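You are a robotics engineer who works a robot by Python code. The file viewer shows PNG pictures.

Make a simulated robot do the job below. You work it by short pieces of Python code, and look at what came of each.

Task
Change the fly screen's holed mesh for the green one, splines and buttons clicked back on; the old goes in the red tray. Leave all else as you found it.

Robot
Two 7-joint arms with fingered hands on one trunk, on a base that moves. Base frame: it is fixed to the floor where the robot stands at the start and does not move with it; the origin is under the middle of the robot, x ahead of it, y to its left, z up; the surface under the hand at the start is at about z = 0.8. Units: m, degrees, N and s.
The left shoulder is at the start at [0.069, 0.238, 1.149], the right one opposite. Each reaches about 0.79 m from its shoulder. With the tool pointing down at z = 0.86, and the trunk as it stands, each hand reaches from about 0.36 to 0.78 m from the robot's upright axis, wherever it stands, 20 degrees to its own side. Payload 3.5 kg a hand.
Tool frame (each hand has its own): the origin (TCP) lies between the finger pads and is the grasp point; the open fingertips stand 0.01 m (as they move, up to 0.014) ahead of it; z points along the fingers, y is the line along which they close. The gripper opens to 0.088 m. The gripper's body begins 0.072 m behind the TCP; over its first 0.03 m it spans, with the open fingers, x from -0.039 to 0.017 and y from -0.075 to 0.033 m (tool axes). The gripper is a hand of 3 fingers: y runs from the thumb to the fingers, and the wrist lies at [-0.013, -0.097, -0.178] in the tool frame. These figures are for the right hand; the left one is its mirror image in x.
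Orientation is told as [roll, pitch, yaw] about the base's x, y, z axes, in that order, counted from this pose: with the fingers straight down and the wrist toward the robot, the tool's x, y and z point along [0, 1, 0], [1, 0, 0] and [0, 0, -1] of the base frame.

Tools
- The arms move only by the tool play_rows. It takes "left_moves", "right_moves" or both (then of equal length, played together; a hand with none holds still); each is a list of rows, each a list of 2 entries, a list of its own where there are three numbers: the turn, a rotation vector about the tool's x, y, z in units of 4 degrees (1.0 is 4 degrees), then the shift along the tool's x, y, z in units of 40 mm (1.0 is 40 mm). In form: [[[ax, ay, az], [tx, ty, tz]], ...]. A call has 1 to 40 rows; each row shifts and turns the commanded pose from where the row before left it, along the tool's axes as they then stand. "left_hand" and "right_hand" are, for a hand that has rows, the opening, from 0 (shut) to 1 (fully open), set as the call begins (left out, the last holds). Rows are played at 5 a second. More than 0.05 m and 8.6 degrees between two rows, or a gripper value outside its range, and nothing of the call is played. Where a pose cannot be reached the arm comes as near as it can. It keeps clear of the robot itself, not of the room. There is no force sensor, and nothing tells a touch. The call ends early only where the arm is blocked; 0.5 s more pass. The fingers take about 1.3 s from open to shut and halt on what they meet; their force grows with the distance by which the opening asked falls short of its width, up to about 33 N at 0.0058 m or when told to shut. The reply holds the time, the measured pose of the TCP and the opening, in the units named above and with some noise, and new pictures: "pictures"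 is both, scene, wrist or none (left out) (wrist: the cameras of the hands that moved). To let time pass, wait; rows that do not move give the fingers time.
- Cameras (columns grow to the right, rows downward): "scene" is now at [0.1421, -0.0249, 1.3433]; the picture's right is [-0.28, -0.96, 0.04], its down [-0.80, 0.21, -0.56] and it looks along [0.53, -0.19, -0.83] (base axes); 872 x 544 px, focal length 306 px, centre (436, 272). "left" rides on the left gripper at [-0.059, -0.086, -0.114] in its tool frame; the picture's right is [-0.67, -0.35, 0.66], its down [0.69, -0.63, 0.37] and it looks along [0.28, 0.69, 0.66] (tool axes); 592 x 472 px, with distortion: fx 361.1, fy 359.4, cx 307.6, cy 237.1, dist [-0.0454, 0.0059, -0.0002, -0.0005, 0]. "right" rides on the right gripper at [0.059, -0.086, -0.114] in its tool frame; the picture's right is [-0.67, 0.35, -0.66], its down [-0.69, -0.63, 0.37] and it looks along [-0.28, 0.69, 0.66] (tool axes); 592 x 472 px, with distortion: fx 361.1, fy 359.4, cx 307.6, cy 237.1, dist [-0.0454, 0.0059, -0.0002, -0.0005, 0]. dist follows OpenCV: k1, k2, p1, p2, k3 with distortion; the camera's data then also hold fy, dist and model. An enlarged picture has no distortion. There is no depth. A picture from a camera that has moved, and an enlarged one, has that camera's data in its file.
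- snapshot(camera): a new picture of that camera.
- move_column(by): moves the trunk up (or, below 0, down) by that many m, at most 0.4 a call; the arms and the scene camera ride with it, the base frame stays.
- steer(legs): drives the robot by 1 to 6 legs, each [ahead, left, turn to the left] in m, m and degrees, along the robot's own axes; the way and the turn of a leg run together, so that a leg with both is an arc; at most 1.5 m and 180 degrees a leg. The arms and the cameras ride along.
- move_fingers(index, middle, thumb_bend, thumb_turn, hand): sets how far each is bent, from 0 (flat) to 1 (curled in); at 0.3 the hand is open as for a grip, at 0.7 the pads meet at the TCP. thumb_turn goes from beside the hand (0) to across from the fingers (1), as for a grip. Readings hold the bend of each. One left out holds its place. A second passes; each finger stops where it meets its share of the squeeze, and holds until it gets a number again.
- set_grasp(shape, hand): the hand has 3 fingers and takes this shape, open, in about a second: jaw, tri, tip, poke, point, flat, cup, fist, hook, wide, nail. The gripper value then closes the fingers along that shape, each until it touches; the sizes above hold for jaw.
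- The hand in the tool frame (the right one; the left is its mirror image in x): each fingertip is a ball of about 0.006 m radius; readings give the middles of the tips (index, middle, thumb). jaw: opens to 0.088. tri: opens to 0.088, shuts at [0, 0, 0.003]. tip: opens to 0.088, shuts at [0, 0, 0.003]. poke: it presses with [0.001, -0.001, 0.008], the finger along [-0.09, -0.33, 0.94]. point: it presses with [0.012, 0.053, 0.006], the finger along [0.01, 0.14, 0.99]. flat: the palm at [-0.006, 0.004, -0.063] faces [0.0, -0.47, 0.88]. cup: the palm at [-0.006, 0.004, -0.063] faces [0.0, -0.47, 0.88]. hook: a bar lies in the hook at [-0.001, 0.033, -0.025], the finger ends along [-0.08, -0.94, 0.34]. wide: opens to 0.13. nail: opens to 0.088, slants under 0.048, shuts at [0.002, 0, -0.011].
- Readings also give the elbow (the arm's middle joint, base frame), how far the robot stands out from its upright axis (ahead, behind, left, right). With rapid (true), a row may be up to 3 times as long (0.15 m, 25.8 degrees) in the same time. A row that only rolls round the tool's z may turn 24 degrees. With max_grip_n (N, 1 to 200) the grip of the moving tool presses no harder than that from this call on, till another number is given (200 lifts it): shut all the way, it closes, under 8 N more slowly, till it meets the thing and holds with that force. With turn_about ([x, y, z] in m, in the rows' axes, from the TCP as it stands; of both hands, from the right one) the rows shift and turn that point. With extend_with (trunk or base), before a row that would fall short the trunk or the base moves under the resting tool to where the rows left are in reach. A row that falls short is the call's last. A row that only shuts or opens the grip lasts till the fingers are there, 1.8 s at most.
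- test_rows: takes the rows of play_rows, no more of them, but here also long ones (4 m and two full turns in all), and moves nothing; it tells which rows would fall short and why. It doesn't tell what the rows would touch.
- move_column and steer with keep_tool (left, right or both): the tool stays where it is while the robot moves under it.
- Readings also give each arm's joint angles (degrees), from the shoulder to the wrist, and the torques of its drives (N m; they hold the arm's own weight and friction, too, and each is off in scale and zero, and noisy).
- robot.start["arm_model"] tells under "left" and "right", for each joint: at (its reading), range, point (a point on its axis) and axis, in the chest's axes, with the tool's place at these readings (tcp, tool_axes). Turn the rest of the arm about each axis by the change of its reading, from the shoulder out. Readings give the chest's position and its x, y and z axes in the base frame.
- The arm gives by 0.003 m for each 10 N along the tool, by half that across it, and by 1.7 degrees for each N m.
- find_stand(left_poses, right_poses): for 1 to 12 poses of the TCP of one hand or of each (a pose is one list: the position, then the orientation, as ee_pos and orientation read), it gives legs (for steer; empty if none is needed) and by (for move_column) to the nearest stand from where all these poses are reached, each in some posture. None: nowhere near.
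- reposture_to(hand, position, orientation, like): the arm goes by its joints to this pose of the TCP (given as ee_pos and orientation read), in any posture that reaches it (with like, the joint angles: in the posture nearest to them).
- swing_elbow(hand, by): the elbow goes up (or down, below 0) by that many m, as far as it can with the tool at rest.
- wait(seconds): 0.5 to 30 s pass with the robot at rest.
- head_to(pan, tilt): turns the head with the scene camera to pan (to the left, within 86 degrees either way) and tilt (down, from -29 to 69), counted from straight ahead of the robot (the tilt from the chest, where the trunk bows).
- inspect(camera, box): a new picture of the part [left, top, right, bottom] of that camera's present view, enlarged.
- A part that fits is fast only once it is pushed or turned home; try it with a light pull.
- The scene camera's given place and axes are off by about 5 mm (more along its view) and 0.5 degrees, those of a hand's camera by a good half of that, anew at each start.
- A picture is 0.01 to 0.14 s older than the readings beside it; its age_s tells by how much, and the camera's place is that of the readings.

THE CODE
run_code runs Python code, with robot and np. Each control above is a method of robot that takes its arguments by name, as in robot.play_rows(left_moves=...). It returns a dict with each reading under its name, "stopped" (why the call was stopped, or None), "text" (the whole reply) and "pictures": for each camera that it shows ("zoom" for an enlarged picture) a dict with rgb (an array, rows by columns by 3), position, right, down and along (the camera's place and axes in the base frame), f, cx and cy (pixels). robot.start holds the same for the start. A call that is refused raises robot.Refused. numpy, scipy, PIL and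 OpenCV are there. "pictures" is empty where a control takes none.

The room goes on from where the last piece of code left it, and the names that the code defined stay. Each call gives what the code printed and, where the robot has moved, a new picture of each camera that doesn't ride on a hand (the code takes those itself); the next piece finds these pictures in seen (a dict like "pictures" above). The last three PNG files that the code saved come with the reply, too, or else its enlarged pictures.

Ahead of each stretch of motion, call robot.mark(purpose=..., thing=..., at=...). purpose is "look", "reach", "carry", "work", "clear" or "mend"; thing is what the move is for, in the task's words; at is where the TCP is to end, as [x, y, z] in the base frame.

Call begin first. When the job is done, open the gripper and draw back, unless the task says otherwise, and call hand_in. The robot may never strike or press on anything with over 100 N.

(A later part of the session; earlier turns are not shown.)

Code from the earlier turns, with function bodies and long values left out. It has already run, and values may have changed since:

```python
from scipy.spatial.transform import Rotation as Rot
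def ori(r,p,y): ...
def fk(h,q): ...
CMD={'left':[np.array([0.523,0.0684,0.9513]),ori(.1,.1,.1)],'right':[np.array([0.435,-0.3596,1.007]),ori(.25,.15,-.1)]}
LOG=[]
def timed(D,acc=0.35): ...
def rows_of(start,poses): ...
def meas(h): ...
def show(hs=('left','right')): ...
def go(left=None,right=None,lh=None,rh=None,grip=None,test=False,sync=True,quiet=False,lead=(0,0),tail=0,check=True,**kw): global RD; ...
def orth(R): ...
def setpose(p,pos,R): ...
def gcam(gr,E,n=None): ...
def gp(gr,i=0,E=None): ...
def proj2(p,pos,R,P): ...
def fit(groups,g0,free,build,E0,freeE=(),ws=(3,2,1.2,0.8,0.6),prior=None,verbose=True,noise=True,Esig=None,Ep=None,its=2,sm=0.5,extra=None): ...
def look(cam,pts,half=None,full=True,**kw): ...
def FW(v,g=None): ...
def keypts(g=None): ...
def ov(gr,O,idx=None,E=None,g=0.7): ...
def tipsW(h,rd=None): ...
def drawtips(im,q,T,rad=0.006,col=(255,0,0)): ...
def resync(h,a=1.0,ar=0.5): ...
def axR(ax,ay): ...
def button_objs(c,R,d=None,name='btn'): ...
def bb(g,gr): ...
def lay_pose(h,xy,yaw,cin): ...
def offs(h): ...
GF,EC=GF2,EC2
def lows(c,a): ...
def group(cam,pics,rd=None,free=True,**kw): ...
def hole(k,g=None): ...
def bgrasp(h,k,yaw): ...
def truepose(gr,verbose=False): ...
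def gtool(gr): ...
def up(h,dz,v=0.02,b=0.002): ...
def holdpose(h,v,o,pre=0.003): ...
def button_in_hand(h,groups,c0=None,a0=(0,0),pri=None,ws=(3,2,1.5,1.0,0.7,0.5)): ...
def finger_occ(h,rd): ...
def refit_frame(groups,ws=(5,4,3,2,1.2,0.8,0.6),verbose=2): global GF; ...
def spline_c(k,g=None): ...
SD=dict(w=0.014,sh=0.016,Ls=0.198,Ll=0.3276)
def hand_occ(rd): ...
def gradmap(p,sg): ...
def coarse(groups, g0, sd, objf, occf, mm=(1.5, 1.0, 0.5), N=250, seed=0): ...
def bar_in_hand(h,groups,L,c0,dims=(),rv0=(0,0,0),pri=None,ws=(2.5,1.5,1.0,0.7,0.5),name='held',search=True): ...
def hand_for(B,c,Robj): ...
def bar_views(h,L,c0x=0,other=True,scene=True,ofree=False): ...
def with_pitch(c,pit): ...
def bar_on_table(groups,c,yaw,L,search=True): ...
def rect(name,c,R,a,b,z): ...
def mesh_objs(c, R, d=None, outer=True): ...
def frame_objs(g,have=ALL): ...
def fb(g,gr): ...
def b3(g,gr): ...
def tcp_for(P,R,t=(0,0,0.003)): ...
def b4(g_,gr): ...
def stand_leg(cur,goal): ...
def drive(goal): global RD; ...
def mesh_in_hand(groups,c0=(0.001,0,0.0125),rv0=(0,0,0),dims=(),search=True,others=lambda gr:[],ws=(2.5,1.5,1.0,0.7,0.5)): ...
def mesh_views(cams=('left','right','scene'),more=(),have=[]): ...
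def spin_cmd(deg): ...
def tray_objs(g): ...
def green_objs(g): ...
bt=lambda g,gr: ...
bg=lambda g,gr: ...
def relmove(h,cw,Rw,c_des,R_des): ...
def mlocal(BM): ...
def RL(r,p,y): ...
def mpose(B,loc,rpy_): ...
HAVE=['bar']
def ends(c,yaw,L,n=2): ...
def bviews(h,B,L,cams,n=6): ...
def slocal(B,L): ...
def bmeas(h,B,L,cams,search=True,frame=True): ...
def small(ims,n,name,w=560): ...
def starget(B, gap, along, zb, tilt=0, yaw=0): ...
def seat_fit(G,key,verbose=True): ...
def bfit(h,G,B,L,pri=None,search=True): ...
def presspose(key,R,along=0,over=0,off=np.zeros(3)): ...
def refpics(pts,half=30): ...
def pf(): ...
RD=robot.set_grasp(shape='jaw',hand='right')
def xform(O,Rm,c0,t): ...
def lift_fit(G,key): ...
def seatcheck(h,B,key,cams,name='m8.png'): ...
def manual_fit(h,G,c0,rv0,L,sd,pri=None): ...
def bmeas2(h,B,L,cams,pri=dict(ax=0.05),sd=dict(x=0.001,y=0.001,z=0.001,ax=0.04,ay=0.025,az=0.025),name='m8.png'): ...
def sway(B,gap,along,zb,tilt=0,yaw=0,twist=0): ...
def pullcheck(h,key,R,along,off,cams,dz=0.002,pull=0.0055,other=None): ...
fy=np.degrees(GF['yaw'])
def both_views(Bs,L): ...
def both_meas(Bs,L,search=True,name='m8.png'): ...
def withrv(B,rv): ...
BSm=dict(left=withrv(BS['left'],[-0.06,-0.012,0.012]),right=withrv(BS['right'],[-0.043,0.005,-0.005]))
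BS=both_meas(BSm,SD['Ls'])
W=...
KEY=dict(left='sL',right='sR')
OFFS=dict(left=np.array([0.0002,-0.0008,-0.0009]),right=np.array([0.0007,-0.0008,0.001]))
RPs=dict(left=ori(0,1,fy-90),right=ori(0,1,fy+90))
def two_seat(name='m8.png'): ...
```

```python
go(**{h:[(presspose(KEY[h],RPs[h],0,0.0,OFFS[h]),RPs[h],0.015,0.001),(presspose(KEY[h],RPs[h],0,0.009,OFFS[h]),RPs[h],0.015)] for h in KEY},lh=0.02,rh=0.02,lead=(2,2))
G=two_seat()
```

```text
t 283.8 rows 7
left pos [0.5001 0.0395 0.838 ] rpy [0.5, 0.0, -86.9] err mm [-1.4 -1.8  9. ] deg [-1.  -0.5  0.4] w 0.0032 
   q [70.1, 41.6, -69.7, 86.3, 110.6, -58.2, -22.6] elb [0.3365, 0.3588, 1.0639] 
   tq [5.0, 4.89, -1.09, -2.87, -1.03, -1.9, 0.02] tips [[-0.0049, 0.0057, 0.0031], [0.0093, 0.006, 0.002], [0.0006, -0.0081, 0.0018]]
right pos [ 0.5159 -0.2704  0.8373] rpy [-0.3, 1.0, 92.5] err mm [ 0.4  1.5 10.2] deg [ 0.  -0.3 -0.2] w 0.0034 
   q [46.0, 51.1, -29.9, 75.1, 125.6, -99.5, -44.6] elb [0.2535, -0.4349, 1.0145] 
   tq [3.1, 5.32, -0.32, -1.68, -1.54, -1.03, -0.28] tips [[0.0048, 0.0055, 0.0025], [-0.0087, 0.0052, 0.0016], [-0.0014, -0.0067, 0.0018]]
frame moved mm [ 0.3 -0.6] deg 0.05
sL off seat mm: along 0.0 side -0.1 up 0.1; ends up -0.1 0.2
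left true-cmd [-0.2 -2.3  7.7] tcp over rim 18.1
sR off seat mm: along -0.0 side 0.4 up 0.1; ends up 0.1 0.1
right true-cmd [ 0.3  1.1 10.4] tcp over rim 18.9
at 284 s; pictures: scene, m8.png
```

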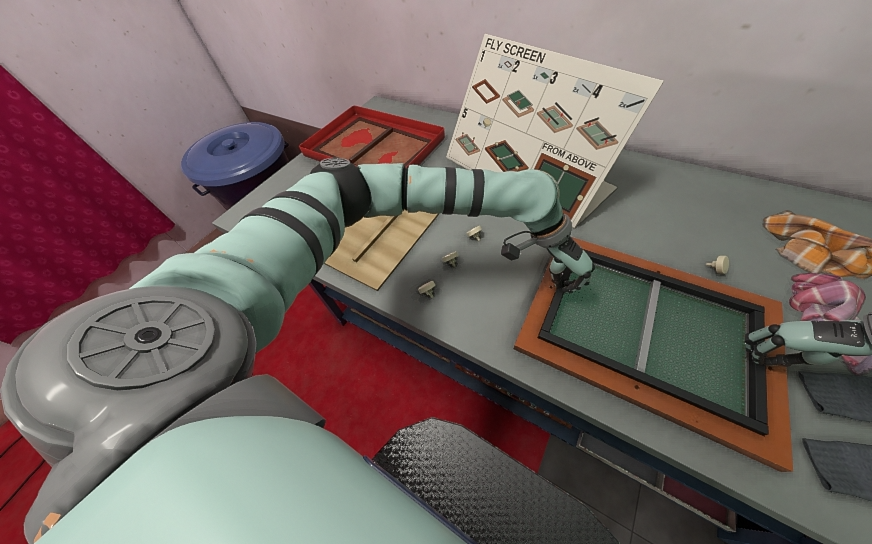

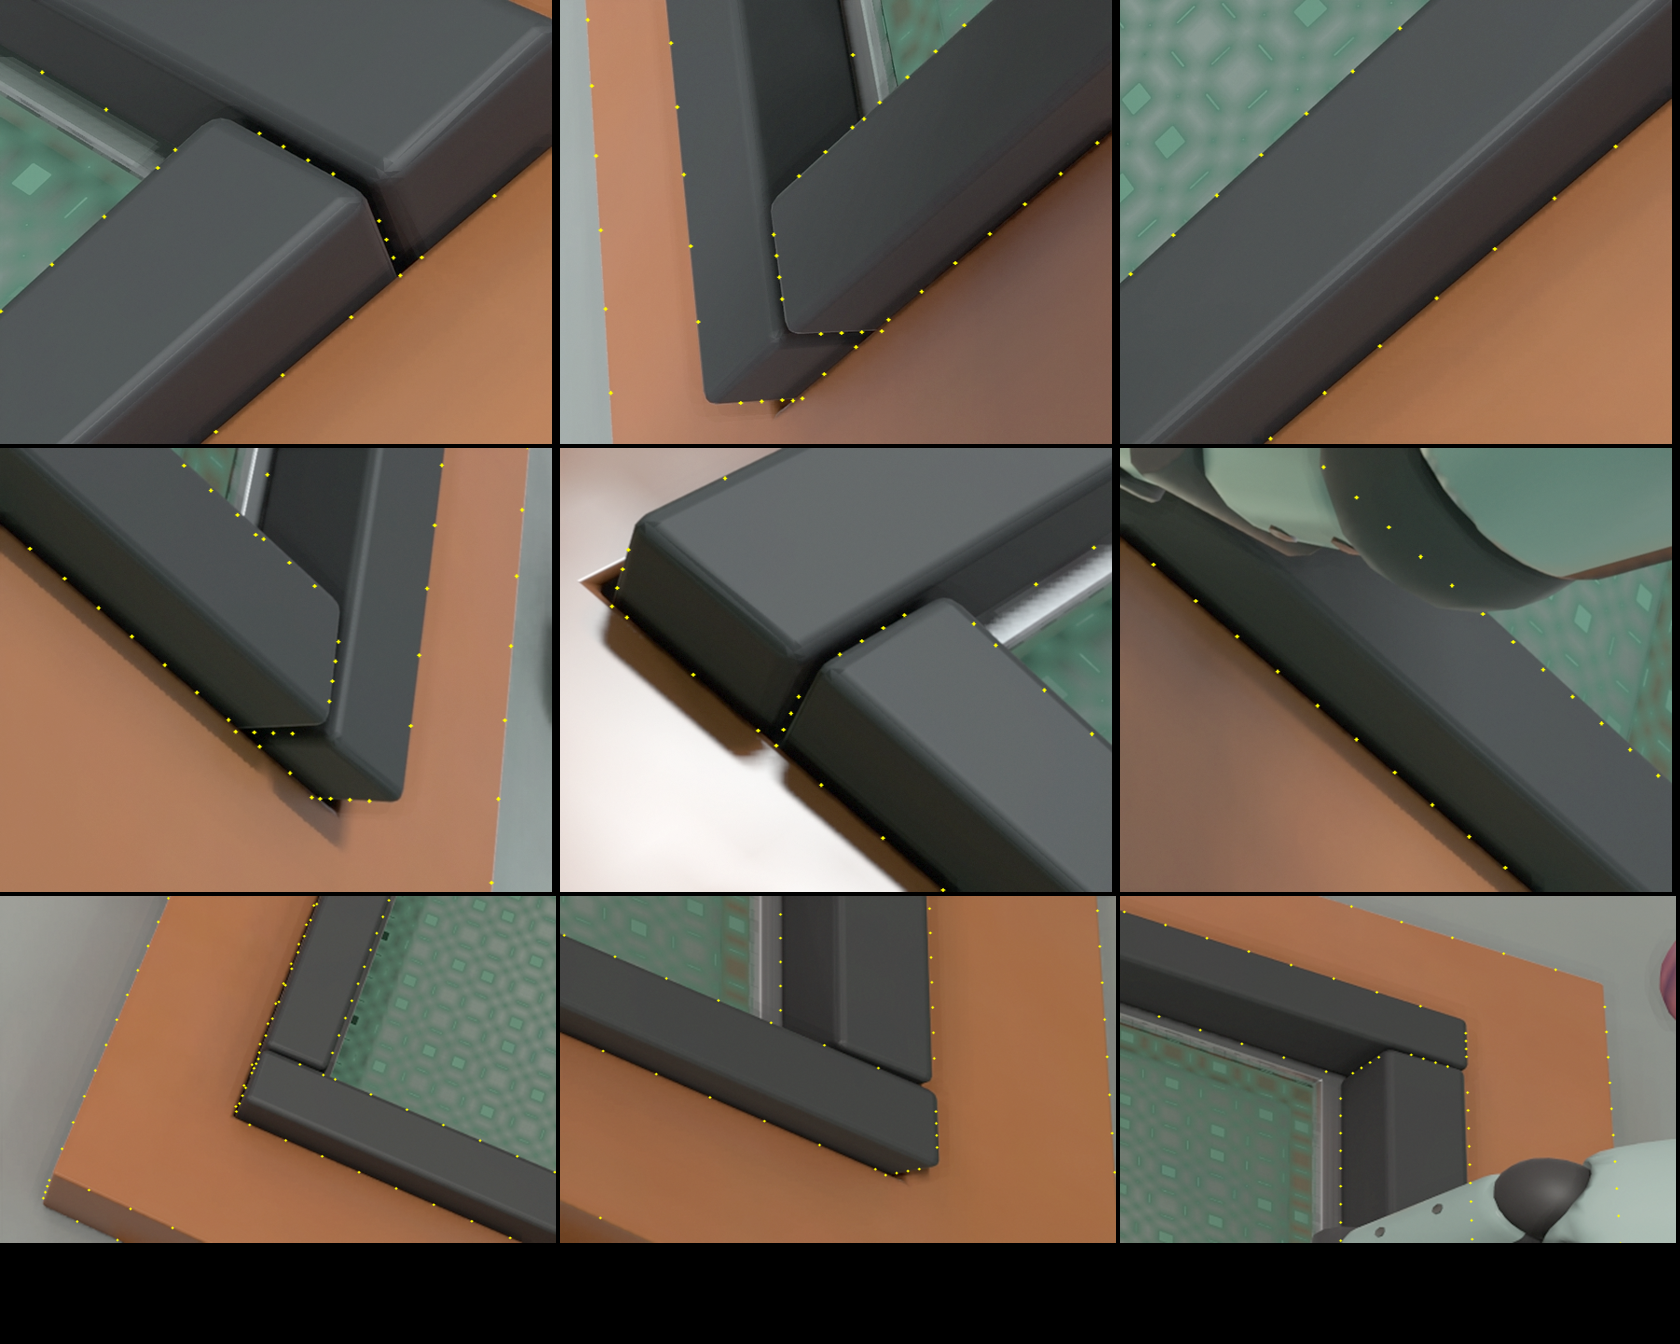

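```python
Rg=dict(left=ori(0,3,fy-90),right=ori(0,3,fy+90));Pg2={h:spline_c(KEY[h])+[0,0,0.008+0.002]-OFFS[h] for h in KEY}
go(**{h:[(CMD[h][0]+[0,0,0.012],CMD[h][1],0.05)] for h in KEY},quiet=True)
go(**{h:[(Pg2[h]+[0,0,0.0095],Rg[h],0.04,0.002),(Pg2[h],Rg[h],0.03)] for h in KEY},lh=0.24,rh=0.24,lead=(1,1),quiet=True)
for h in KEY: t=RD[h+'_fingertips'];assert t[0][1]>0.012 and t[2][1]<-0.012,t
go(**{h:[(Pg2[h]+[0,0,0.0055],Rg[h],0.012)] for h in KEY},lh=0.09,rh=0.09,lead=(4,4))
G=both_views({h:dict(c=np.array([0,0,0.01]),R=np.eye(3)) for h in KEY},SD['Ls']);GG=list(G.values())
HAVE+=['sL','sR']
g_,O_=lift_fit(GG,'sL');g_,O_=lift_fit(GG,'sR')
small(ov(G['left'],O_)[1:4]+ov(G['right'],O_)[1:4]+ov(G['scene'],O_)[1:5:3]+ov(G['scene'],O_)[3:4],3,'m8.png')
```

```text
t 288.8 rows 7
left pos [0.5027 0.0373 0.8364] rpy [0.3, 2.3, -87.0] err mm [ 1.  -3.5 -0.1] deg [-0.7 -0.3  0.3] w 0.0108 
   q [71.5, 41.4, -70.8, 86.8, 109.8, -59.7, -19.7] elb [0.341, 0.3564, 1.0677] 
   tq [13.72, 4.29, 6.94, -0.25, 0.18, 0.18, 0.14] tips [[-0.0067, 0.0102, 0.0027], [0.0091, 0.0107, 0.0023], [0.0002, -0.0098, 0.0022]]
right pos [ 0.5178 -0.2728  0.8351] rpy [0.0, 3.1, 92.6] err mm [ 1.9 -0.3  0.5] deg [-0.1 -0.  -0.1] w 0.011 
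   q [46.2, 51.9, -30.8, 77.0, 124.0, -99.3, -42.9] elb [0.2529, -0.4344, 1.0161] 
   tq [11.04, 8.77, 6.5, 1.69, 0.4, 0.21, -0.04] tips [[0.0053, 0.0106, 0.003], [-0.01, 0.0106, 0.0026], [-0.0003, -0.0101, 0.0021]]
sL frame up at the part 0.7 mm, at the opposite side 0.1; part over its seat 4.3 mm shift [-0.6 -0. ]
sR frame up at the part 0.2 mm, at the opposite side 0.5; part over its seat -0.6 mm shift [-0.6 -0.1]
at 289 s; pictures: scene, m8.png
```

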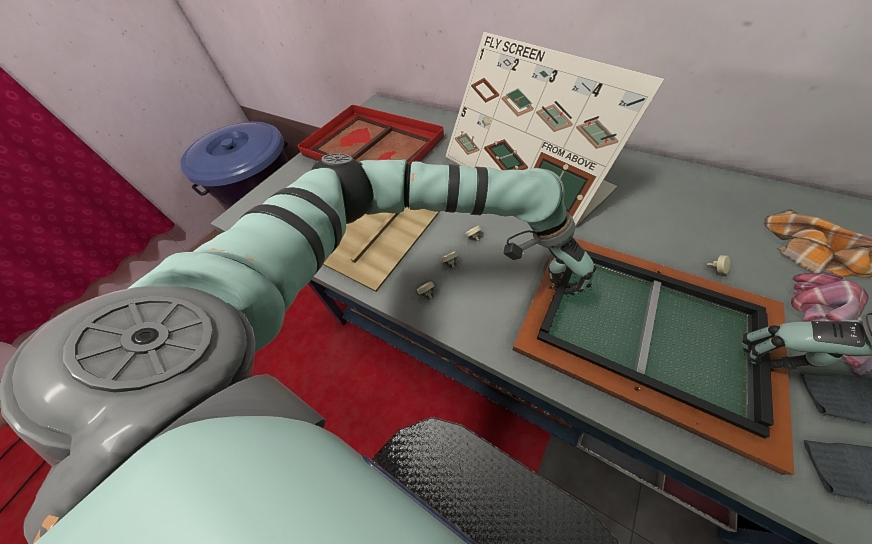

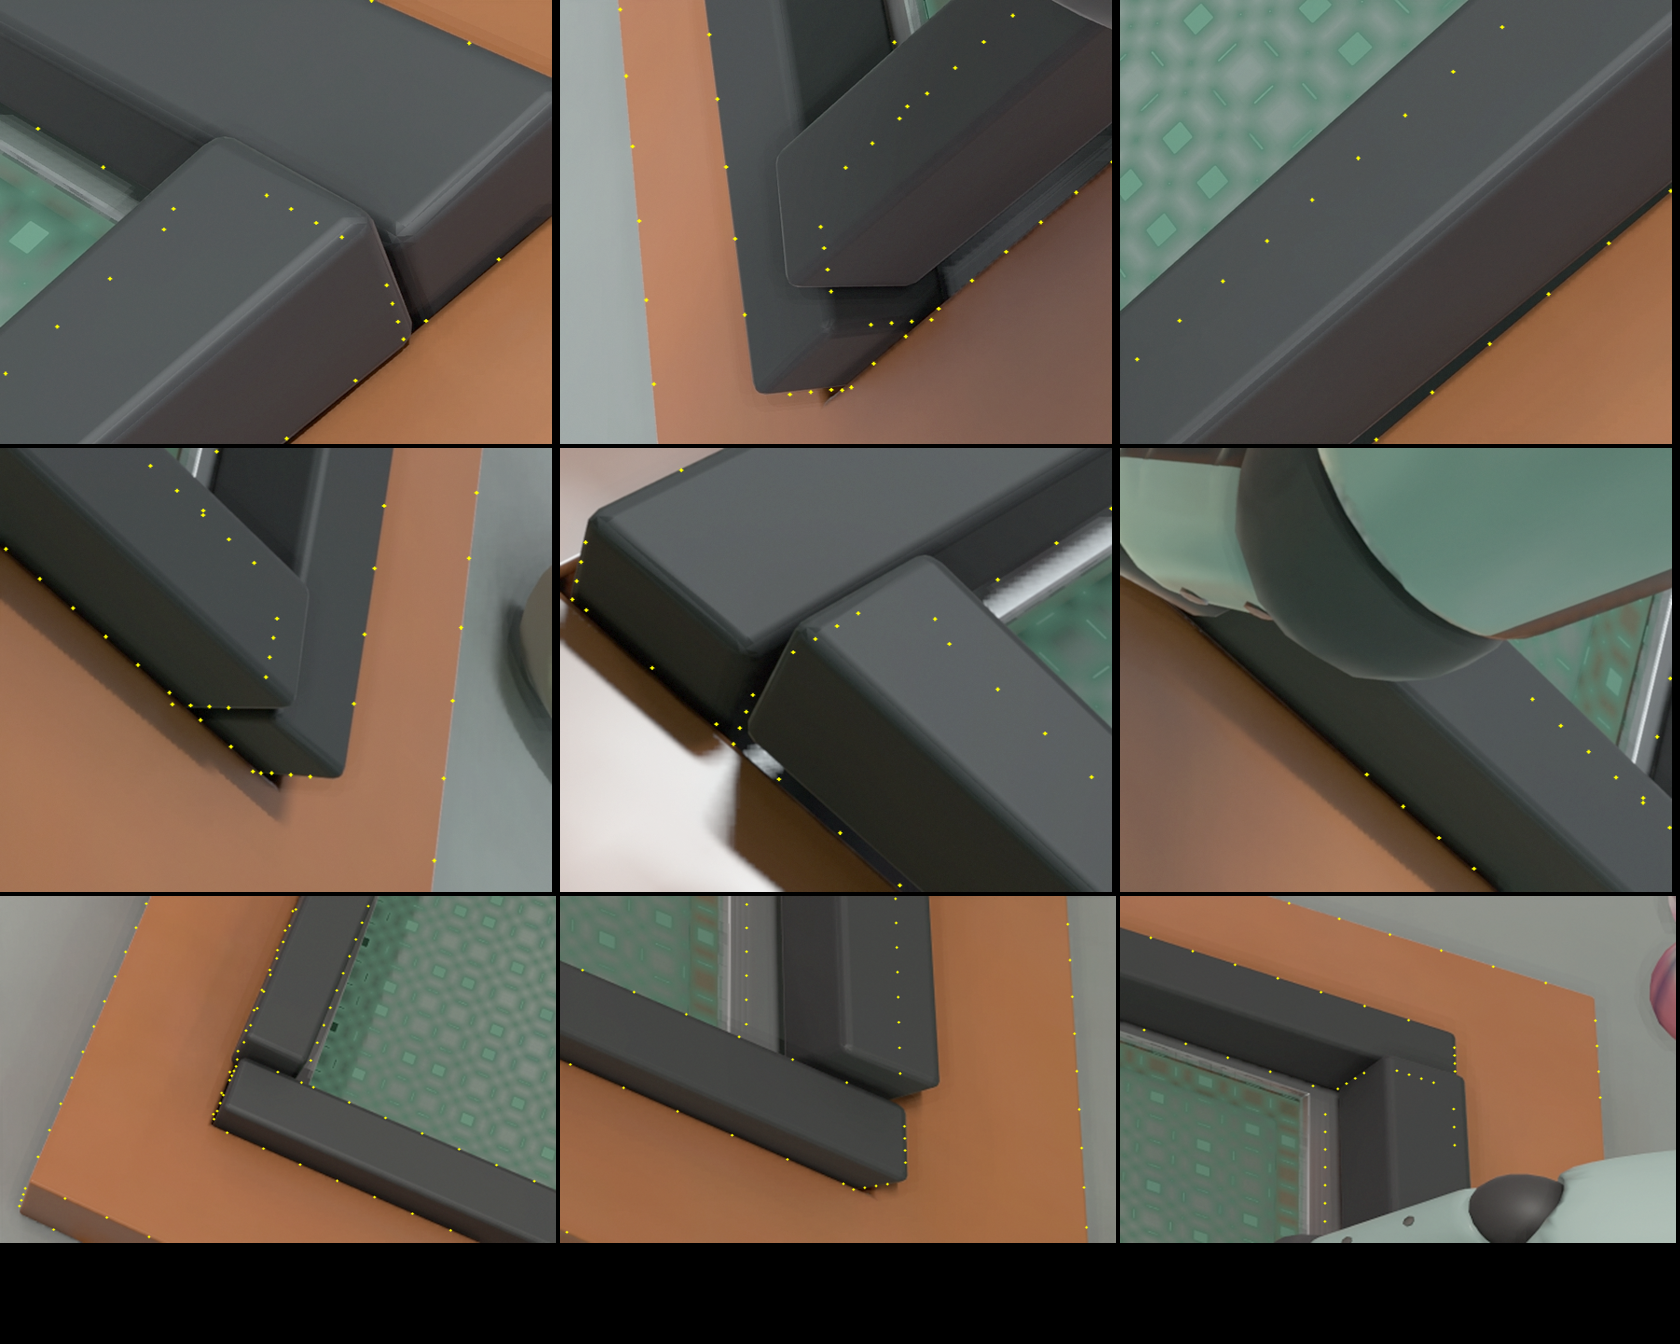

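```python
HAVE=[k for k in HAVE if k not in('sL','sR')]
for i,r in enumerate(LOG[:36]):
    print(i,r['time'],'L',r['left_ee_pos'],r['left_width'],r['left_joint torques'][:4],'R',r['right_ee_pos'],r['right_width'],r['right_joint torques'][:4])
for r in LOG[-4:]: print(r['time'],'L',r['left_ee_pos'],r['left_joint torques'],r['left_fingertips'],'R',r['right_ee_pos'],r['right_joint torques'],r['right_fingertips'])
```

```text
0 5.7 L [0.5001, 0.0564, 0.8832] 0.0605 [11.25, 3.15, 4.95, 1.62] R [0.5067, -0.1232, 0.8643] 0.0 [12.18, 5.68, 6.71, 0.68]
1 7.2 L [0.5033, 0.0559, 0.8391] 0.0605 [9.61, 2.81, 4.45, 1.53] R [0.5086, -0.1173, 0.8325] 0.0 [8.39, 6.8, 3.59, -0.3]
2 9.1 L [0.5035, 0.0557, 0.8392] 0.0275 [9.19, 3.21, 4.81, 0.9] R [0.5087, -0.1173, 0.8325] 0.0 [8.76, 6.04, 3.6, -1.01]
3 10.1 L [0.5042, 0.0567, 0.8401] 0.0206 [12.61, 2.23, 6.47, 4.02] R [0.5088, -0.1172, 0.8324] 0.0 [9.12, 6.75, 4.01, -0.49]
4 11.1 L [0.5036, 0.0573, 0.847] 0.0206 [10.76, 2.23, 4.77, 1.54] R [0.5087, -0.1172, 0.8324] 0.0 [7.37, 5.73, 2.41, -1.05]
5 12.1 L [0.5031, 0.0563, 0.8699] 0.0235 [10.75, 3.18, 4.44, 1.6] R [0.5089, -0.1175, 0.8327] 0.0 [9.74, 5.91, 4.96, 0.88]
6 15.6 L [0.3858, 0.2783, 0.8183] 0.0256 [4.72, 8.19, 3.97, 0.69] R [0.5087, -0.1171, 0.8326] 0.0 [9.71, 4.91, 4.39, 0.3]
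7 16.9 L [0.3872, 0.2791, 0.819] 0.0592 [4.77, 8.58, 4.98, 1.5] R [0.5087, -0.1171, 0.8326] 0.0 [9.96, 5.34, 4.82, 0.69]
8 21.2 L [0.3834, -0.1223, 0.8403] 0.0593 [9.7, 1.01, 4.27, 1.23] R [0.5087, -0.1173, 0.8327] 0.0 [9.53, 5.57, 4.38, 0.42]
9 23.4 L [0.3838, -0.1224, 0.8398] 0.0251 [10.34, -0.53, 4.74, 0.9] R [0.5087, -0.1173, 0.8327] 0.0 [9.85, 5.96, 4.23, 0.2]
10 25.0 L [0.3833, -0.1221, 0.8697] 0.0237 [10.32, -0.69, 5.02, 0.96] R [0.5087, -0.1173, 0.8325] 0.0 [6.34, 6.01, 1.48, -1.2]
11 28.6 L [0.4761, 0.2747, 0.8253] 0.0274 [8.78, 9.73, 5.07, 1.33] R [0.6426, -0.2449, 0.8284] 0.0 [10.08, 7.26, 3.39, 0.33]
12 29.1 L [0.4761, 0.2753, 0.8219] 0.0275 [7.0, 9.16, 4.69, 0.63] R [0.6426, -0.245, 0.8284] 0.0 [9.84, 6.88, 3.37, -0.05]
13 30.5 L [0.4758, 0.2759, 0.8224] 0.0551 [8.61, 9.07, 5.32, 0.87] R [0.6426, -0.2449, 0.8284] 0.0 [9.76, 6.88, 3.69, 0.47]
14 34.8 L [0.6329, -0.1168, 0.8361] 0.0566 [14.65, 2.59, 3.15, 1.46] R [0.6425, -0.2452, 0.8283] 0.0 [9.7, 8.13, 3.61, 0.3]
15 37.5 L [0.6317, -0.1174, 0.8403] 0.0224 [13.06, 5.24, 2.33, 0.18] R [0.6425, -0.2454, 0.8284] 0.0 [9.41, 8.01, 3.5, -0.52]
16 40.0 L [0.6328, -0.1161, 0.8692] 0.0219 [15.3, 2.37, 3.58, 1.71] R [0.6427, -0.2449, 0.8281] 0.0 [6.22, 7.22, 1.45, -1.23]
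17 43.5 L [0.5716, 0.2629, 0.8214] 0.0236 [11.85, 8.61, 3.43, 1.61] R [0.5123, -0.2911, 0.8692] 0.0 [9.28, 7.62, 6.74, 0.04]
18 46.8 L [0.5612, 0.2503, 0.8747] 0.0587 [11.26, 8.79, 5.45, 1.5] R [0.5128, -0.291, 0.8692] 0.0565 [8.74, 8.46, 6.67, 0.41]
19 50.2 L [0.5052, -0.1195, 0.8332] 0.0 [10.01, 1.35, 1.87, -0.06] R [0.5133, -0.2912, 0.8372] 0.0566 [8.82, 8.0, 6.63, 0.52]
20 52.1 L [0.505, -0.1198, 0.8329] 0.0 [10.78, 1.39, 2.9, -0.22] R [0.5135, -0.2911, 0.8376] 0.0243 [8.59, 8.36, 6.11, 0.07]
21 54.5 L [0.5048, -0.1199, 0.8328] 0.0 [6.57, 1.36, -0.22, -1.35] R [0.5133, -0.2904, 0.8688] 0.0231 [9.53, 7.8, 6.67, 0.19]
22 58.1 L [0.5075, -0.119, 0.8315] 0.0 [11.18, 1.51, 2.84, 0.23] R [0.7103, -0.2145, 0.8292] 0.0257 [13.32, 7.26, 3.81, 2.36]
23 59.2 L [0.5071, -0.1187, 0.8315] 0.0 [11.93, 1.36, 3.66, 0.42] R [0.7094, -0.2147, 0.8195] 0.0257 [12.77, 6.07, 2.97, 2.04]
24 62.4 L [0.5077, -0.1188, 0.8312] 0.0 [11.6, 1.23, 2.94, 1.22] R [0.6947, -0.2321, 0.8727] 0.0543 [13.69, 7.64, 5.42, 1.62]
25 66.5 L [0.5077, -0.1187, 0.8312] 0.0 [11.73, 1.79, 2.69, 0.18] R [0.5119, -0.274, 0.8335] 0.0309 [10.44, 8.98, 6.49, 1.59]
26 67.2 L [0.5076, -0.1187, 0.831] 0.0 [9.64, 1.22, 1.8, -0.92] R [0.5118, -0.2732, 0.8299] 0.0309 [10.45, 7.86, 4.87, 0.89]
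27 69.1 L [0.5077, -0.1188, 0.831] 0.0 [9.73, 1.45, 1.9, -0.15] R [0.5117, -0.2731, 0.8298] 0.0061 [9.14, 8.39, 4.79, 1.38]
28 70.4 L [0.506, -0.1186, 0.8317] 0.0 [6.52, 0.91, -0.21, -1.13] R [0.5121, -0.2734, 0.8357] 0.0063 [11.59, 8.71, 6.11, 1.33]
29 72.2 L [0.5064, -0.1184, 0.8318] 0.0 [10.23, 0.65, 2.51, 0.74] R [0.5119, -0.2731, 0.8718] 0.0055 [11.3, 8.28, 6.28, 1.22]
30 76.5 L [0.5002, 0.0394, 0.8342] 0.0319 [12.49, 2.74, 5.29, 1.02] R [0.6943, -0.0714, 0.8152] 0.0055 [14.47, 3.35, 3.78, 1.5]
31 80.1 L [0.5006, 0.0393, 0.834] 0.0319 [12.39, 3.54, 5.36, 1.23] R [0.6805, -0.081, 0.87] 0.03 [15.06, 4.92, 5.52, 1.66]
32 83.8 L [0.5017, 0.0388, 0.8291] 0.0319 [13.34, 2.74, 5.41, 1.5] R [0.5087, -0.1178, 0.8317] 0.0 [8.67, 5.52, 3.64, 0.86]
33 85.6 L [0.5006, 0.0382, 0.8308] 0.0063 [11.8, 4.36, 4.95, 1.15] R [0.5086, -0.1176, 0.8316] 0.0 [7.9, 5.88, 3.07, 0.27]
34 87.1 L [0.5011, 0.04, 0.8387] 0.005 [13.25, 3.54, 5.17, 1.51] R [0.5086, -0.1175, 0.8315] 0.0 [5.73, 5.53, 1.33, -0.74]
35 88.4 L [0.5016, 0.0384, 0.8734] 0.0048 [13.09, 2.91, 5.73, 0.88] R [0.5087, -0.1178, 0.8317] 0.0 [8.76, 6.04, 4.16, 0.24]
283.8 L [0.5001, 0.0395, 0.838] [5.0, 4.89, -1.09, -2.87, -1.03, -1.9, 0.02] [[-0.0049, 0.0057, 0.0031], [0.0093, 0.006, 0.002], [0.0006, -0.0081, 0.0018]] R [0.5159, -0.2704, 0.8373] [3.1, 5.32, -0.32, -1.68, -1.54, -1.03, -0.28] [[0.0048, 0.0055, 0.0025], [-0.0087, 0.0052, 0.0016], [-0.0014, -0.0067, 0.0018]]
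284.7 L [0.5027, 0.041, 0.8411] [13.22, 4.89, 6.46, -0.19, 0.09, 0.25, 0.21] [[-0.0055, 0.0067, 0.0039], [0.0088, 0.0111, 0.0064], [-0.0001, -0.0058, 0.0017]] R [0.518, -0.2715, 0.8407] [10.93, 9.17, 6.2, 2.07, 0.37, 0.13, -0.02] [[0.0047, 0.0062, 0.0028], [-0.0097, 0.0072, 0.0028], [-0.0002, -0.0045, 0.0022]]
286.5 L [0.5026, 0.0401, 0.8302] [13.4, 4.06, 6.83, -0.23, 0.1, 0.27, 0.23] [[-0.0039, 0.0158, 0.0033], [0.0088, 0.0167, 0.0027], [-0.0005, -0.0164, 0.002]] R [0.5162, -0.2726, 0.8307] [10.92, 8.74, 6.05, 1.8, 0.38, 0.11, -0.02] [[0.005, 0.0152, 0.0027], [-0.0089, 0.0158, 0.0024], [-0.0006, -0.0177, 0.0033]]
288.8 L [0.5027, 0.0373, 0.8364] [13.72, 4.29, 6.94, -0.25, 0.18, 0.18, 0.14] [[-0.0067, 0.0102, 0.0027], [0.0091, 0.0107, 0.0023], [0.0002, -0.0098, 0.0022]] R [0.5178, -0.2728, 0.8351] [11.04, 8.77, 6.5, 1.69, 0.4, 0.21, -0.04] [[0.0053, 0.0106, 0.003], [-0.01, 0.0106, 0.0026], [-0.0003, -0.0101, 0.0021]]
at 289 s; pictures: none, as the robot has not moved
```

```python
def force(h,r1,r0):
    q=np.array(r1[h+'_joint angles']);Rc=np.array(r1['chest axes']).T
    p0,R0_,_=fk(h,q);J=np.zeros((6,7))
    for j in range(7):
        d=np.zeros(7);d[j]=0.01;p,R,_=fk(h,q+d);J[:3,j]=Rc@(p-p0)/np.radians(0.01);J[3:,j]=Rc@Rot.from_matrix(R@R0_.T).as_rotvec()/np.radians(0.01)
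    dt=np.array(r1[h+'_joint torques'])-np.mean([r[h+'_joint torques'] for r in r0],0);w=1/np.array([.5,.5,.4,.4,.1,.1,.05])
    F=np.linalg.lstsq((J[:3].T)*w[:,None],dt*w,rcond=None)[0];Fz=((J[2]*w)@(dt*w))/((J[2]*w)@(J[2]*w))
    return np.round(F,1),round(Fz,1)
def at(t): return min(LOG,key=lambda r:abs(r['time']-t))
for nm,h,t,t0 in [('sN pinch press','right',190.8,[189.4,192.3]),('sN top','right',201.3,[198.6]),('sN pull','right',226.4,[224.0,225.3,228.4]),('sF top','left',253.3,[251.0]),('sF pull','left',258.5,[256.3,259.4]),('sL top','left',283.8,[281.1,284.7]),('sR top','right',283.8,[281.1,284.7]),('sL pull','left',288.8,[286.5]),('sR pull','right',288.8,[286.5]),('button pull','left',10.1,[11.1,12.1]),('mesh on rim','left',170.5,[169.2,173.2])]:
    r=at(t);print(nm,r['time'],force(h,r,[at(x) for x in t0]),'chest',r['chest position'],r['chest axes'][0],[at(x)['chest position'] for x in t0][:1])
```

```text
sN pinch press 190.8 (array([ -0.6,   4.3, -11.8]), np.float64(-13.0)) chest [0.0164, 0.0047, 1.1527] [0.9901, -0.0027, -0.1403] [[0.0177, 0.0043, 1.1533]]
sN top 201.3 (array([ -5.3,  -0.8, -20.5]), np.float64(-26.2)) chest [0.0169, 0.0051, 1.1535] [0.9901, -0.0027, -0.1404] [[0.0182, 0.0038, 1.152]]
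sN pull 226.4 (array([-0.9,  0.4,  3.9]), np.float64(2.8)) chest [0.0178, 0.0045, 1.1529] [0.9899, -0.0026, -0.142] [[0.018, 0.0037, 1.1528]]
sF top 253.3 (array([  2.8,  -3.8, -22.9]), np.float64(-20.6)) chest [0.0131, 0.0027, 1.1547] [0.9905, -0.0024, -0.1373] [[0.0178, 0.0019, 1.1539]]
sF pull 258.5 (array([-0. ,  0.3,  8.8]), np.float64(8.8)) chest [0.019, 0.0013, 1.1535] [0.9899, -0.0024, -0.1418] [[0.0172, 0.0025, 1.1538]]
sL top 283.8 (array([ -1.3,   3.4, -18.4]), np.float64(-21.6)) chest [0.0128, 0.0041, 1.1527] [0.9905, -0.0028, -0.1372] [[0.0188, 0.0036, 1.1533]]
sR top 283.8 (array([  1.7,   0.5, -21.5]), np.float64(-20.5)) chest [0.0128, 0.0041, 1.1527] [0.9905, -0.0028, -0.1372] [[0.0188, 0.0036, 1.1533]]
sL pull 288.8 (array([-0.3,  0.7,  0.8]), np.float64(0.1)) chest [0.0189, 0.0039, 1.1526] [0.9898, -0.0025, -0.1423] [[0.019, 0.004, 1.1526]]
sR pull 288.8 (array([0.6, 0.1, 0.4]), np.float64(0.6)) chest [0.0189, 0.0039, 1.1526] [0.9898, -0.0025, -0.1423] [[0.019, 0.004, 1.1526]]
button pull 10.1 (array([-3.1,  0.8,  8. ]), np.float64(6.4)) chest [0.0162, 0.0001, 1.1516] [0.9897, -0.0001, -0.1432] [[0.0149, -0.0003, 1.1524]]
mesh on rim 170.5 (array([  2.2,  -3.7, -19. ]), np.float64(-15.7)) chest [0.0147, 0.0047, 1.1546] [0.9903, -0.0024, -0.1386] [[0.0177, 0.0013, 1.1524]]
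at 289 s; pictures: none, as the robot has not moved
```

```python
robot.mark(purpose='mend',thing='short splines',at=[float(v) for v in spline_c('sL')+[0,0,0.01]])
BN_={}
for h in KEY:
    p,R=gtool(G[h]);c=np.array([0,0.0004,0.0098]);rv=[-0.05,0,0];Rb=Rot.from_rotvec(rv).as_matrix()
    c[0]=(R.T@(spline_c(KEY[h])-p))[0]
    BN_[h]=dict(c=c,rv=rv,R=Rb,cw=p+R@c,Rw=R@Rb,tool=(p,R),cmd=[CMD[h][0].copy(),CMD[h][1].copy()]);slocal(BN_[h],SD['Ls'])
go(**{h:[(*sway(B,3,-0.2,8,tilt=2,yaw=0),0.03,0.001),(*sway(B,5,1.0,19,tilt=5,yaw=0),0.035)] for h,B in BN_.items()})
BS=both_meas(BN_,SD['Ls'])
```

```text
centre mm [ -0.  155.6   7.3] tilt(+end up) 0.2 yaw(+end out) 0.28 twist(bottom out) -0.6
  end -1 side gap 2.5 end gap 0.6 bottom z -1.1
  end 0 side gap 2.0 end gap - bottom z -0.7
  end 1 side gap 1.5 end gap 0.6 bottom z -0.4
centre mm [  -0.  -157.4    7.2] tilt(+end up) 0.05 yaw(+end out) 0.09 twist(bottom out) 0.2
  end -1 side gap 0.3 end gap 0.6 bottom z -0.9
  end 0 side gap 0.1 end gap - bottom z -0.8
  end 1 side gap -0.1 end gap 0.6 bottom z -0.8
t 290.3 rows 5
left pos [0.5013 0.0354 0.8562] rpy [4.8, 3.0, -87.3] err mm [-0.  -2.2  0. ] deg [-0.6 -0.  -0. ] w 0.0113 
   q [74.4, 43.7, -72.7, 92.4, 104.3, -57.3, -15.2] elb [0.3425, 0.3644, 1.085] 
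   tq [12.66, 4.58, 6.99, -1.03, 0.15, 0.16, 0.14] tips [[-0.0034, 0.0093, 0.0031], [0.0091, 0.0107, 0.0023], [-0.0002, -0.0111, 0.002]]
right pos [ 0.5161 -0.2672  0.8559] rpy [-4.7, 2.9, 92.8] err mm [0.9 0.5 1.6] deg [-0.1  0.2  0.2] w 0.0106 
   q [44.2, 54.1, -28.3, 83.7, 122.2, -96.3, -42.8] elb [0.2444, -0.4427, 1.0194] 
   tq [10.64, 8.93, 6.31, 1.53, 0.44, 0.1, 0.0] tips [[0.0043, 0.0105, 0.0027], [-0.0095, 0.0112, 0.0028], [-0.0001, -0.0108, 0.0022]]
frame moved mm [-0.6  0.1] deg -0.1
left
n [552, 798, 564] med|e| [0.11, 0.21, 0.22]
x=0.0000(0.0001) y=-0.0000(0.0001) z=0.0093(0.0001) ax=-0.0604(0.0118) ay=0.0031(0.0012) az=0.0008(0.0009)
centre [0.5023 0.0371 0.8458] long axis [0.9954 0.0428 0.086 ] up [-0.0862  0.002   0.9963] true-cmd [ 0.2 -1.  -1.2]
in hand [ 0.  -0.   9.3] [-3.5  0.2  0. ]
centre mm [  0.6 153.8  27.2] tilt(+end up) 4.93 yaw(+end out) -0.13 twist(bottom out) -0.3
  end -1 side gap 3.5 end gap 2.3 bottom z 10.7
  end 0 side gap 3.7 end gap - bottom z 19.2
  end 1 side gap 3.9 end gap -0.3 bottom z 27.7
right
n [617, 816, 508] med|e| [0.16, 0.2, 0.13]
x=0.0005(0.0001) y=0.0004(0.0001) z=0.0106(0.0001) ax=-0.0595(0.0120) ay=0.0126(0.0011) az=-0.0349(0.0010)
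centre [ 0.5165 -0.2686  0.8454] long axis [-0.9939 -0.0867 -0.0688] up [-0.0679 -0.0134  0.9976] true-cmd [ 0.9 -0.8  1.6]
in hand [ 0.5  0.4 10.6] [-3.4  0.7 -2. ]
centre mm [   1.  -152.2   26.8] tilt(+end up) 3.94 yaw(+end out) -2.39 twist(bottom out) -0.6
  end -1 side gap 1.2 end gap 2.5 bottom z 12.0
  end 0 side gap 5.3 end gap - bottom z 18.8
  end 1 side gap 9.5 end gap -0.6 bottom z 25.6
at 290 s; pictures: scene, m8.png
```

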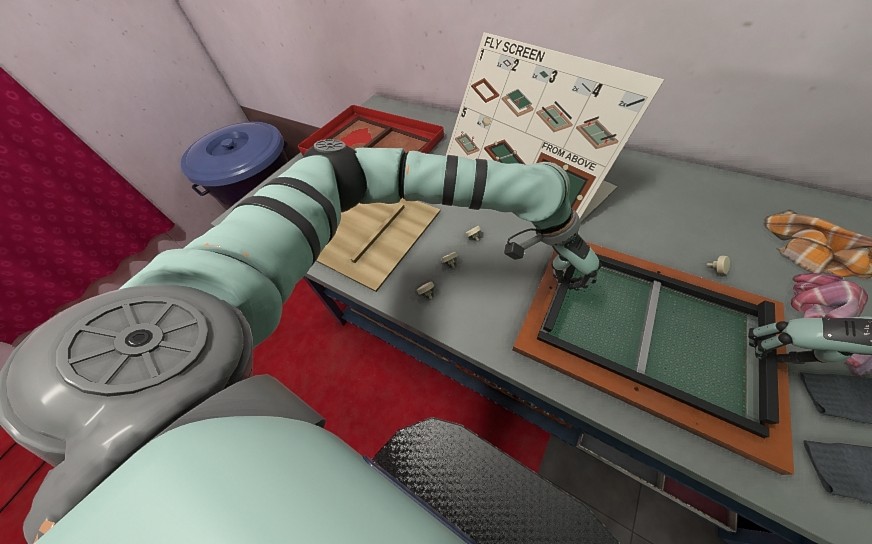

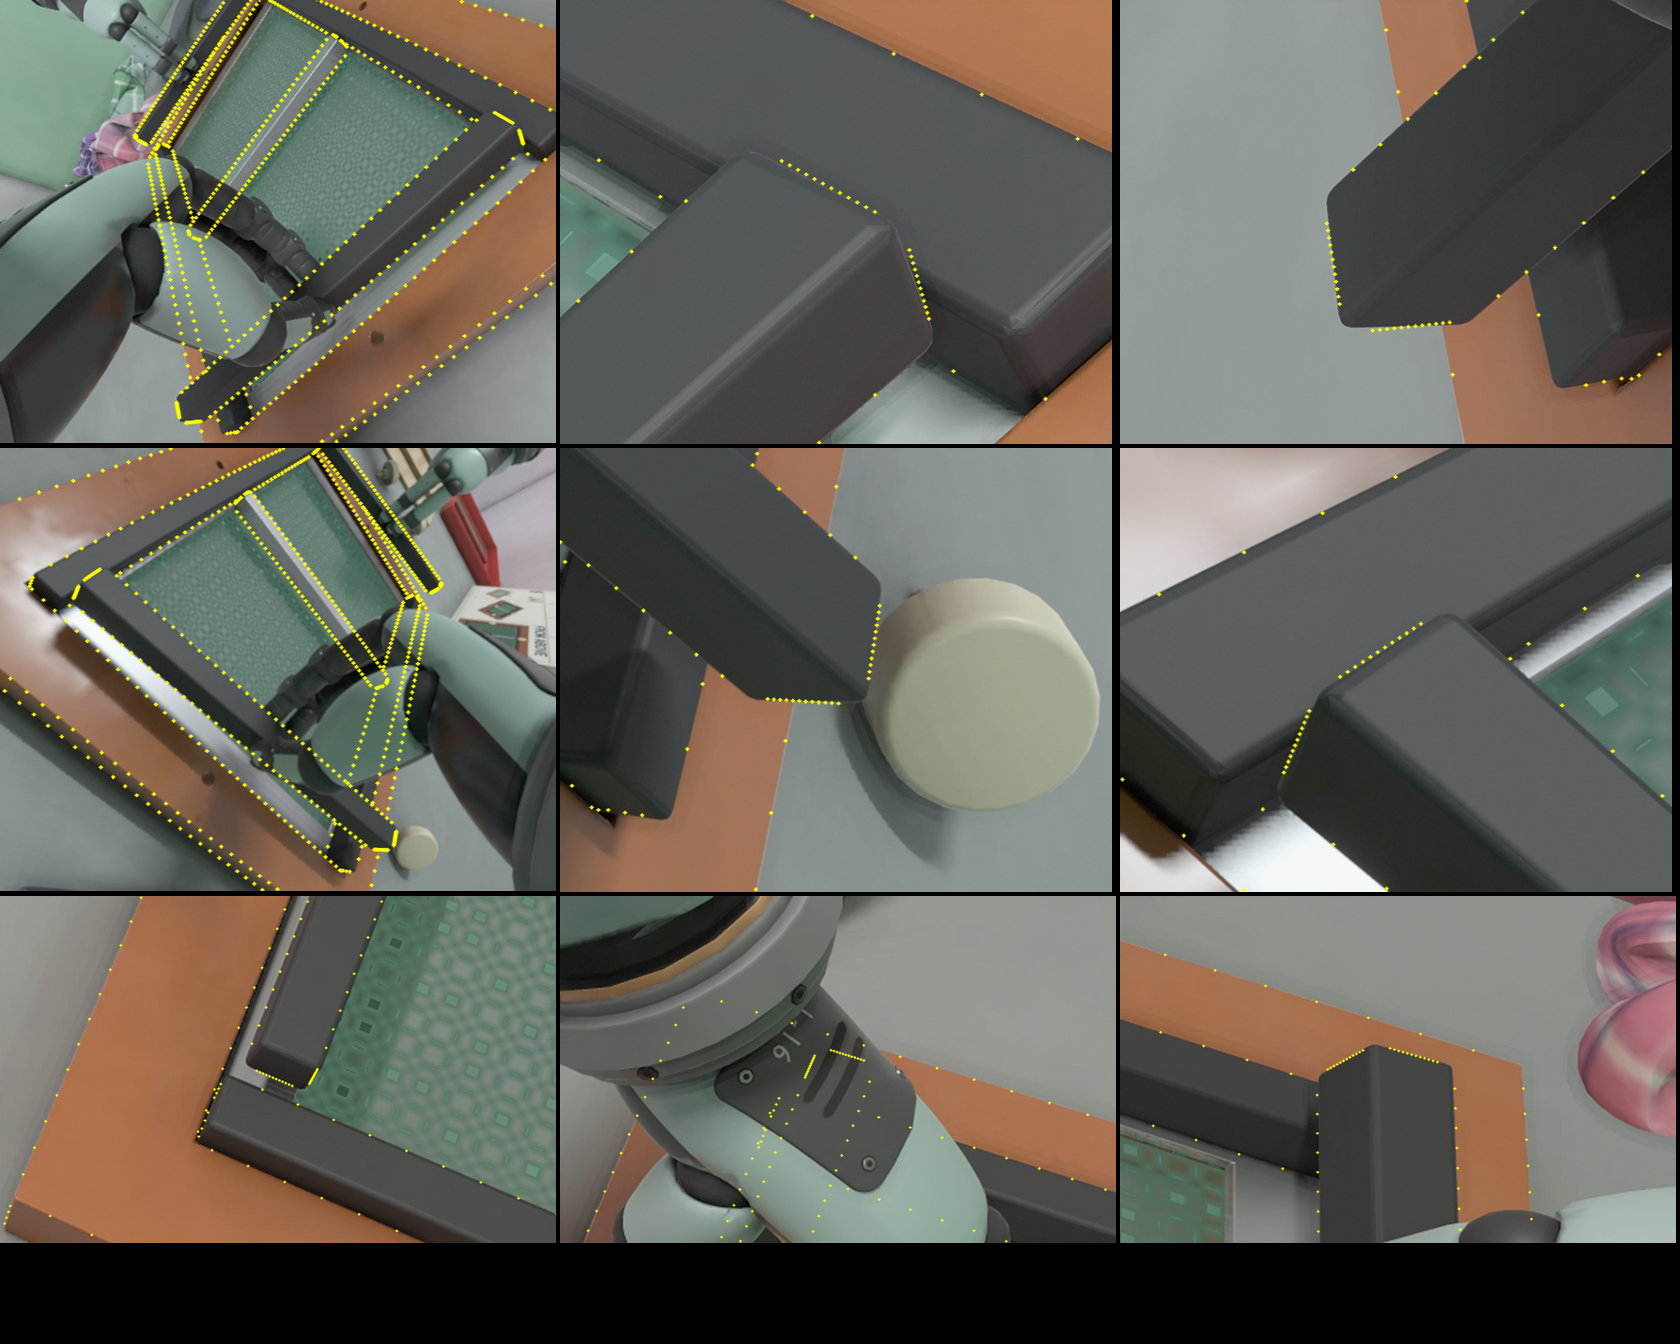

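```python
BSm=dict(left=BS['left'],right=withrv(BS['right'],[-0.055,0.01,-0.022]))
W={}
for h,g in(('left',3.5),('right',6.5)):
    B=BSm[h];W[h]=[(*sway(B,g,1.3,12,tilt=5,yaw=0),0.03,0.0005),(*sway(B,g,-0.9,10,tilt=4.8,yaw=0),0.015,0.0004),(*sway(B,g,-1.0,3.5,tilt=2.2,yaw=0),0.025,0.0005),(*sway(B,g,-0.4,-3.0,tilt=0,yaw=0),0.025)]
go(**W)
BS=both_meas(BSm,SD['Ls'])
ok=all(abs(np.degrees(B['Rw'][2,0]))<1.3 and B['cw'][2]-FW([0,0,0])[2]<0.0062 for B in BS.values());print(ok)
if ok:
    go(**{h:[(*sway(B,0.2,0,-3.3,tilt=0,yaw=0 if h=='left' else -0.4),0.014,0.0003),(*sway(B,0.3,0,-5.8,tilt=0,yaw=0 if h=='left' else -0.4),0.01)] for h,B in BS.items()})
    robot.mark(purpose='work',thing='short splines',at=[float(v) for v in spline_c('sL')+[0,0,0.017]])
    go(**{h:[(CMD[h][0]+[0,0,0.008],CMD[h][1],0.04,0.003),(presspose(KEY[h],RPs[h],0,-0.005,OFFS[h]),RPs[h],0.04)] for h in KEY},lh=0.2,rh=0.2,lead=(2,2))
    G=two_seat()
```

```text
t 292.4 rows 8
left pos [0.5031 0.0354 0.8341] rpy [0.0, 3.4, -87.1] err mm [ 1.9 -2.3  0.1] deg [-0.5 -0.2  0.4] w 0.0106 
   q [72.8, 40.8, -72.5, 86.3, 109.9, -59.4, -19.0] elb [0.3431, 0.3523, 1.0716] 
   tq [13.33, 4.85, 6.82, -0.28, 0.09, 0.35, 0.22] tips [[-0.0048, 0.01, 0.0036], [0.0102, 0.0114, 0.0034], [0.0015, -0.01, 0.0019]]
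right pos [ 0.5143 -0.2656  0.8346] rpy [-0.8, 3.3, 91.2] err mm [-0.1  0.8  2. ] deg [-0.2  0.   0.1] w 0.0087 
   q [45.1, 52.0, -30.6, 79.4, 121.8, -96.9, -41.6] elb [0.2495, -0.4365, 1.0154] 
   tq [10.99, 8.48, 6.26, 2.12, 0.41, 0.11, -0.04] tips [[0.0048, 0.01, 0.0044], [-0.0095, 0.0112, 0.0028], [0.0004, -0.0122, 0.003]]
frame moved mm [-0.1  0.4] deg -0.0
left
n [510, 782, 482] med|e| [0.11, 0.2, 0.17]
x=0.0003(0.0001) y=0.0002(0.0001) z=0.0093(0.0001) ax=-0.0560(0.0121) ay=0.0031(0.0017) az=0.0072(0.0012)
centre [0.5019 0.0366 0.8242] long axis [0.9991 0.0434 0.003 ] up [-0.0029 -0.0014  1.    ] true-cmd [ 0.4 -1.4 -0.5]
in hand [0.3 0.2 9.3] [-3.2  0.2  0.4]
centre mm [  0.3 153.    5.6] tilt(+end up) 0.17 yaw(+end out) -0.1 twist(bottom out) 0.1
  end -1 side gap 4.3 end gap 0.9 bottom z -2.7
  end 0 side gap 4.5 end gap - bottom z -2.4
  end 1 side gap 4.7 end gap 0.3 bottom z -2.1
right
n [563, 799, 432] med|e| [0.13, 0.2, 0.12]
x=0.0004(0.0001) y=0.0001(0.0001) z=0.0108(0.0001) ax=-0.0553(0.0132) ay=-0.0098(0.0011) az=-0.0178(0.0009)
centre [ 0.5153 -0.2675  0.8232] long axis [-0.9989 -0.0392 -0.0241] up [-0.0242  0.003   0.9997] true-cmd [ 1.  -0.6  1.4]
in hand [ 0.4  0.1 10.8] [-3.2 -0.6 -1. ]
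centre mm [  -0.1 -151.4    4.6] tilt(+end up) 1.38 yaw(+end out) 0.34 twist(bottom out) 0.2
  end -1 side gap 6.6 end gap 0.8 bottom z -5.8
  end 0 side gap 6.0 end gap - bottom z -3.4
  end 1 side gap 5.5 end gap 0.5 bottom z -1.0
False
at 292 s; pictures: scene, m8.png
```

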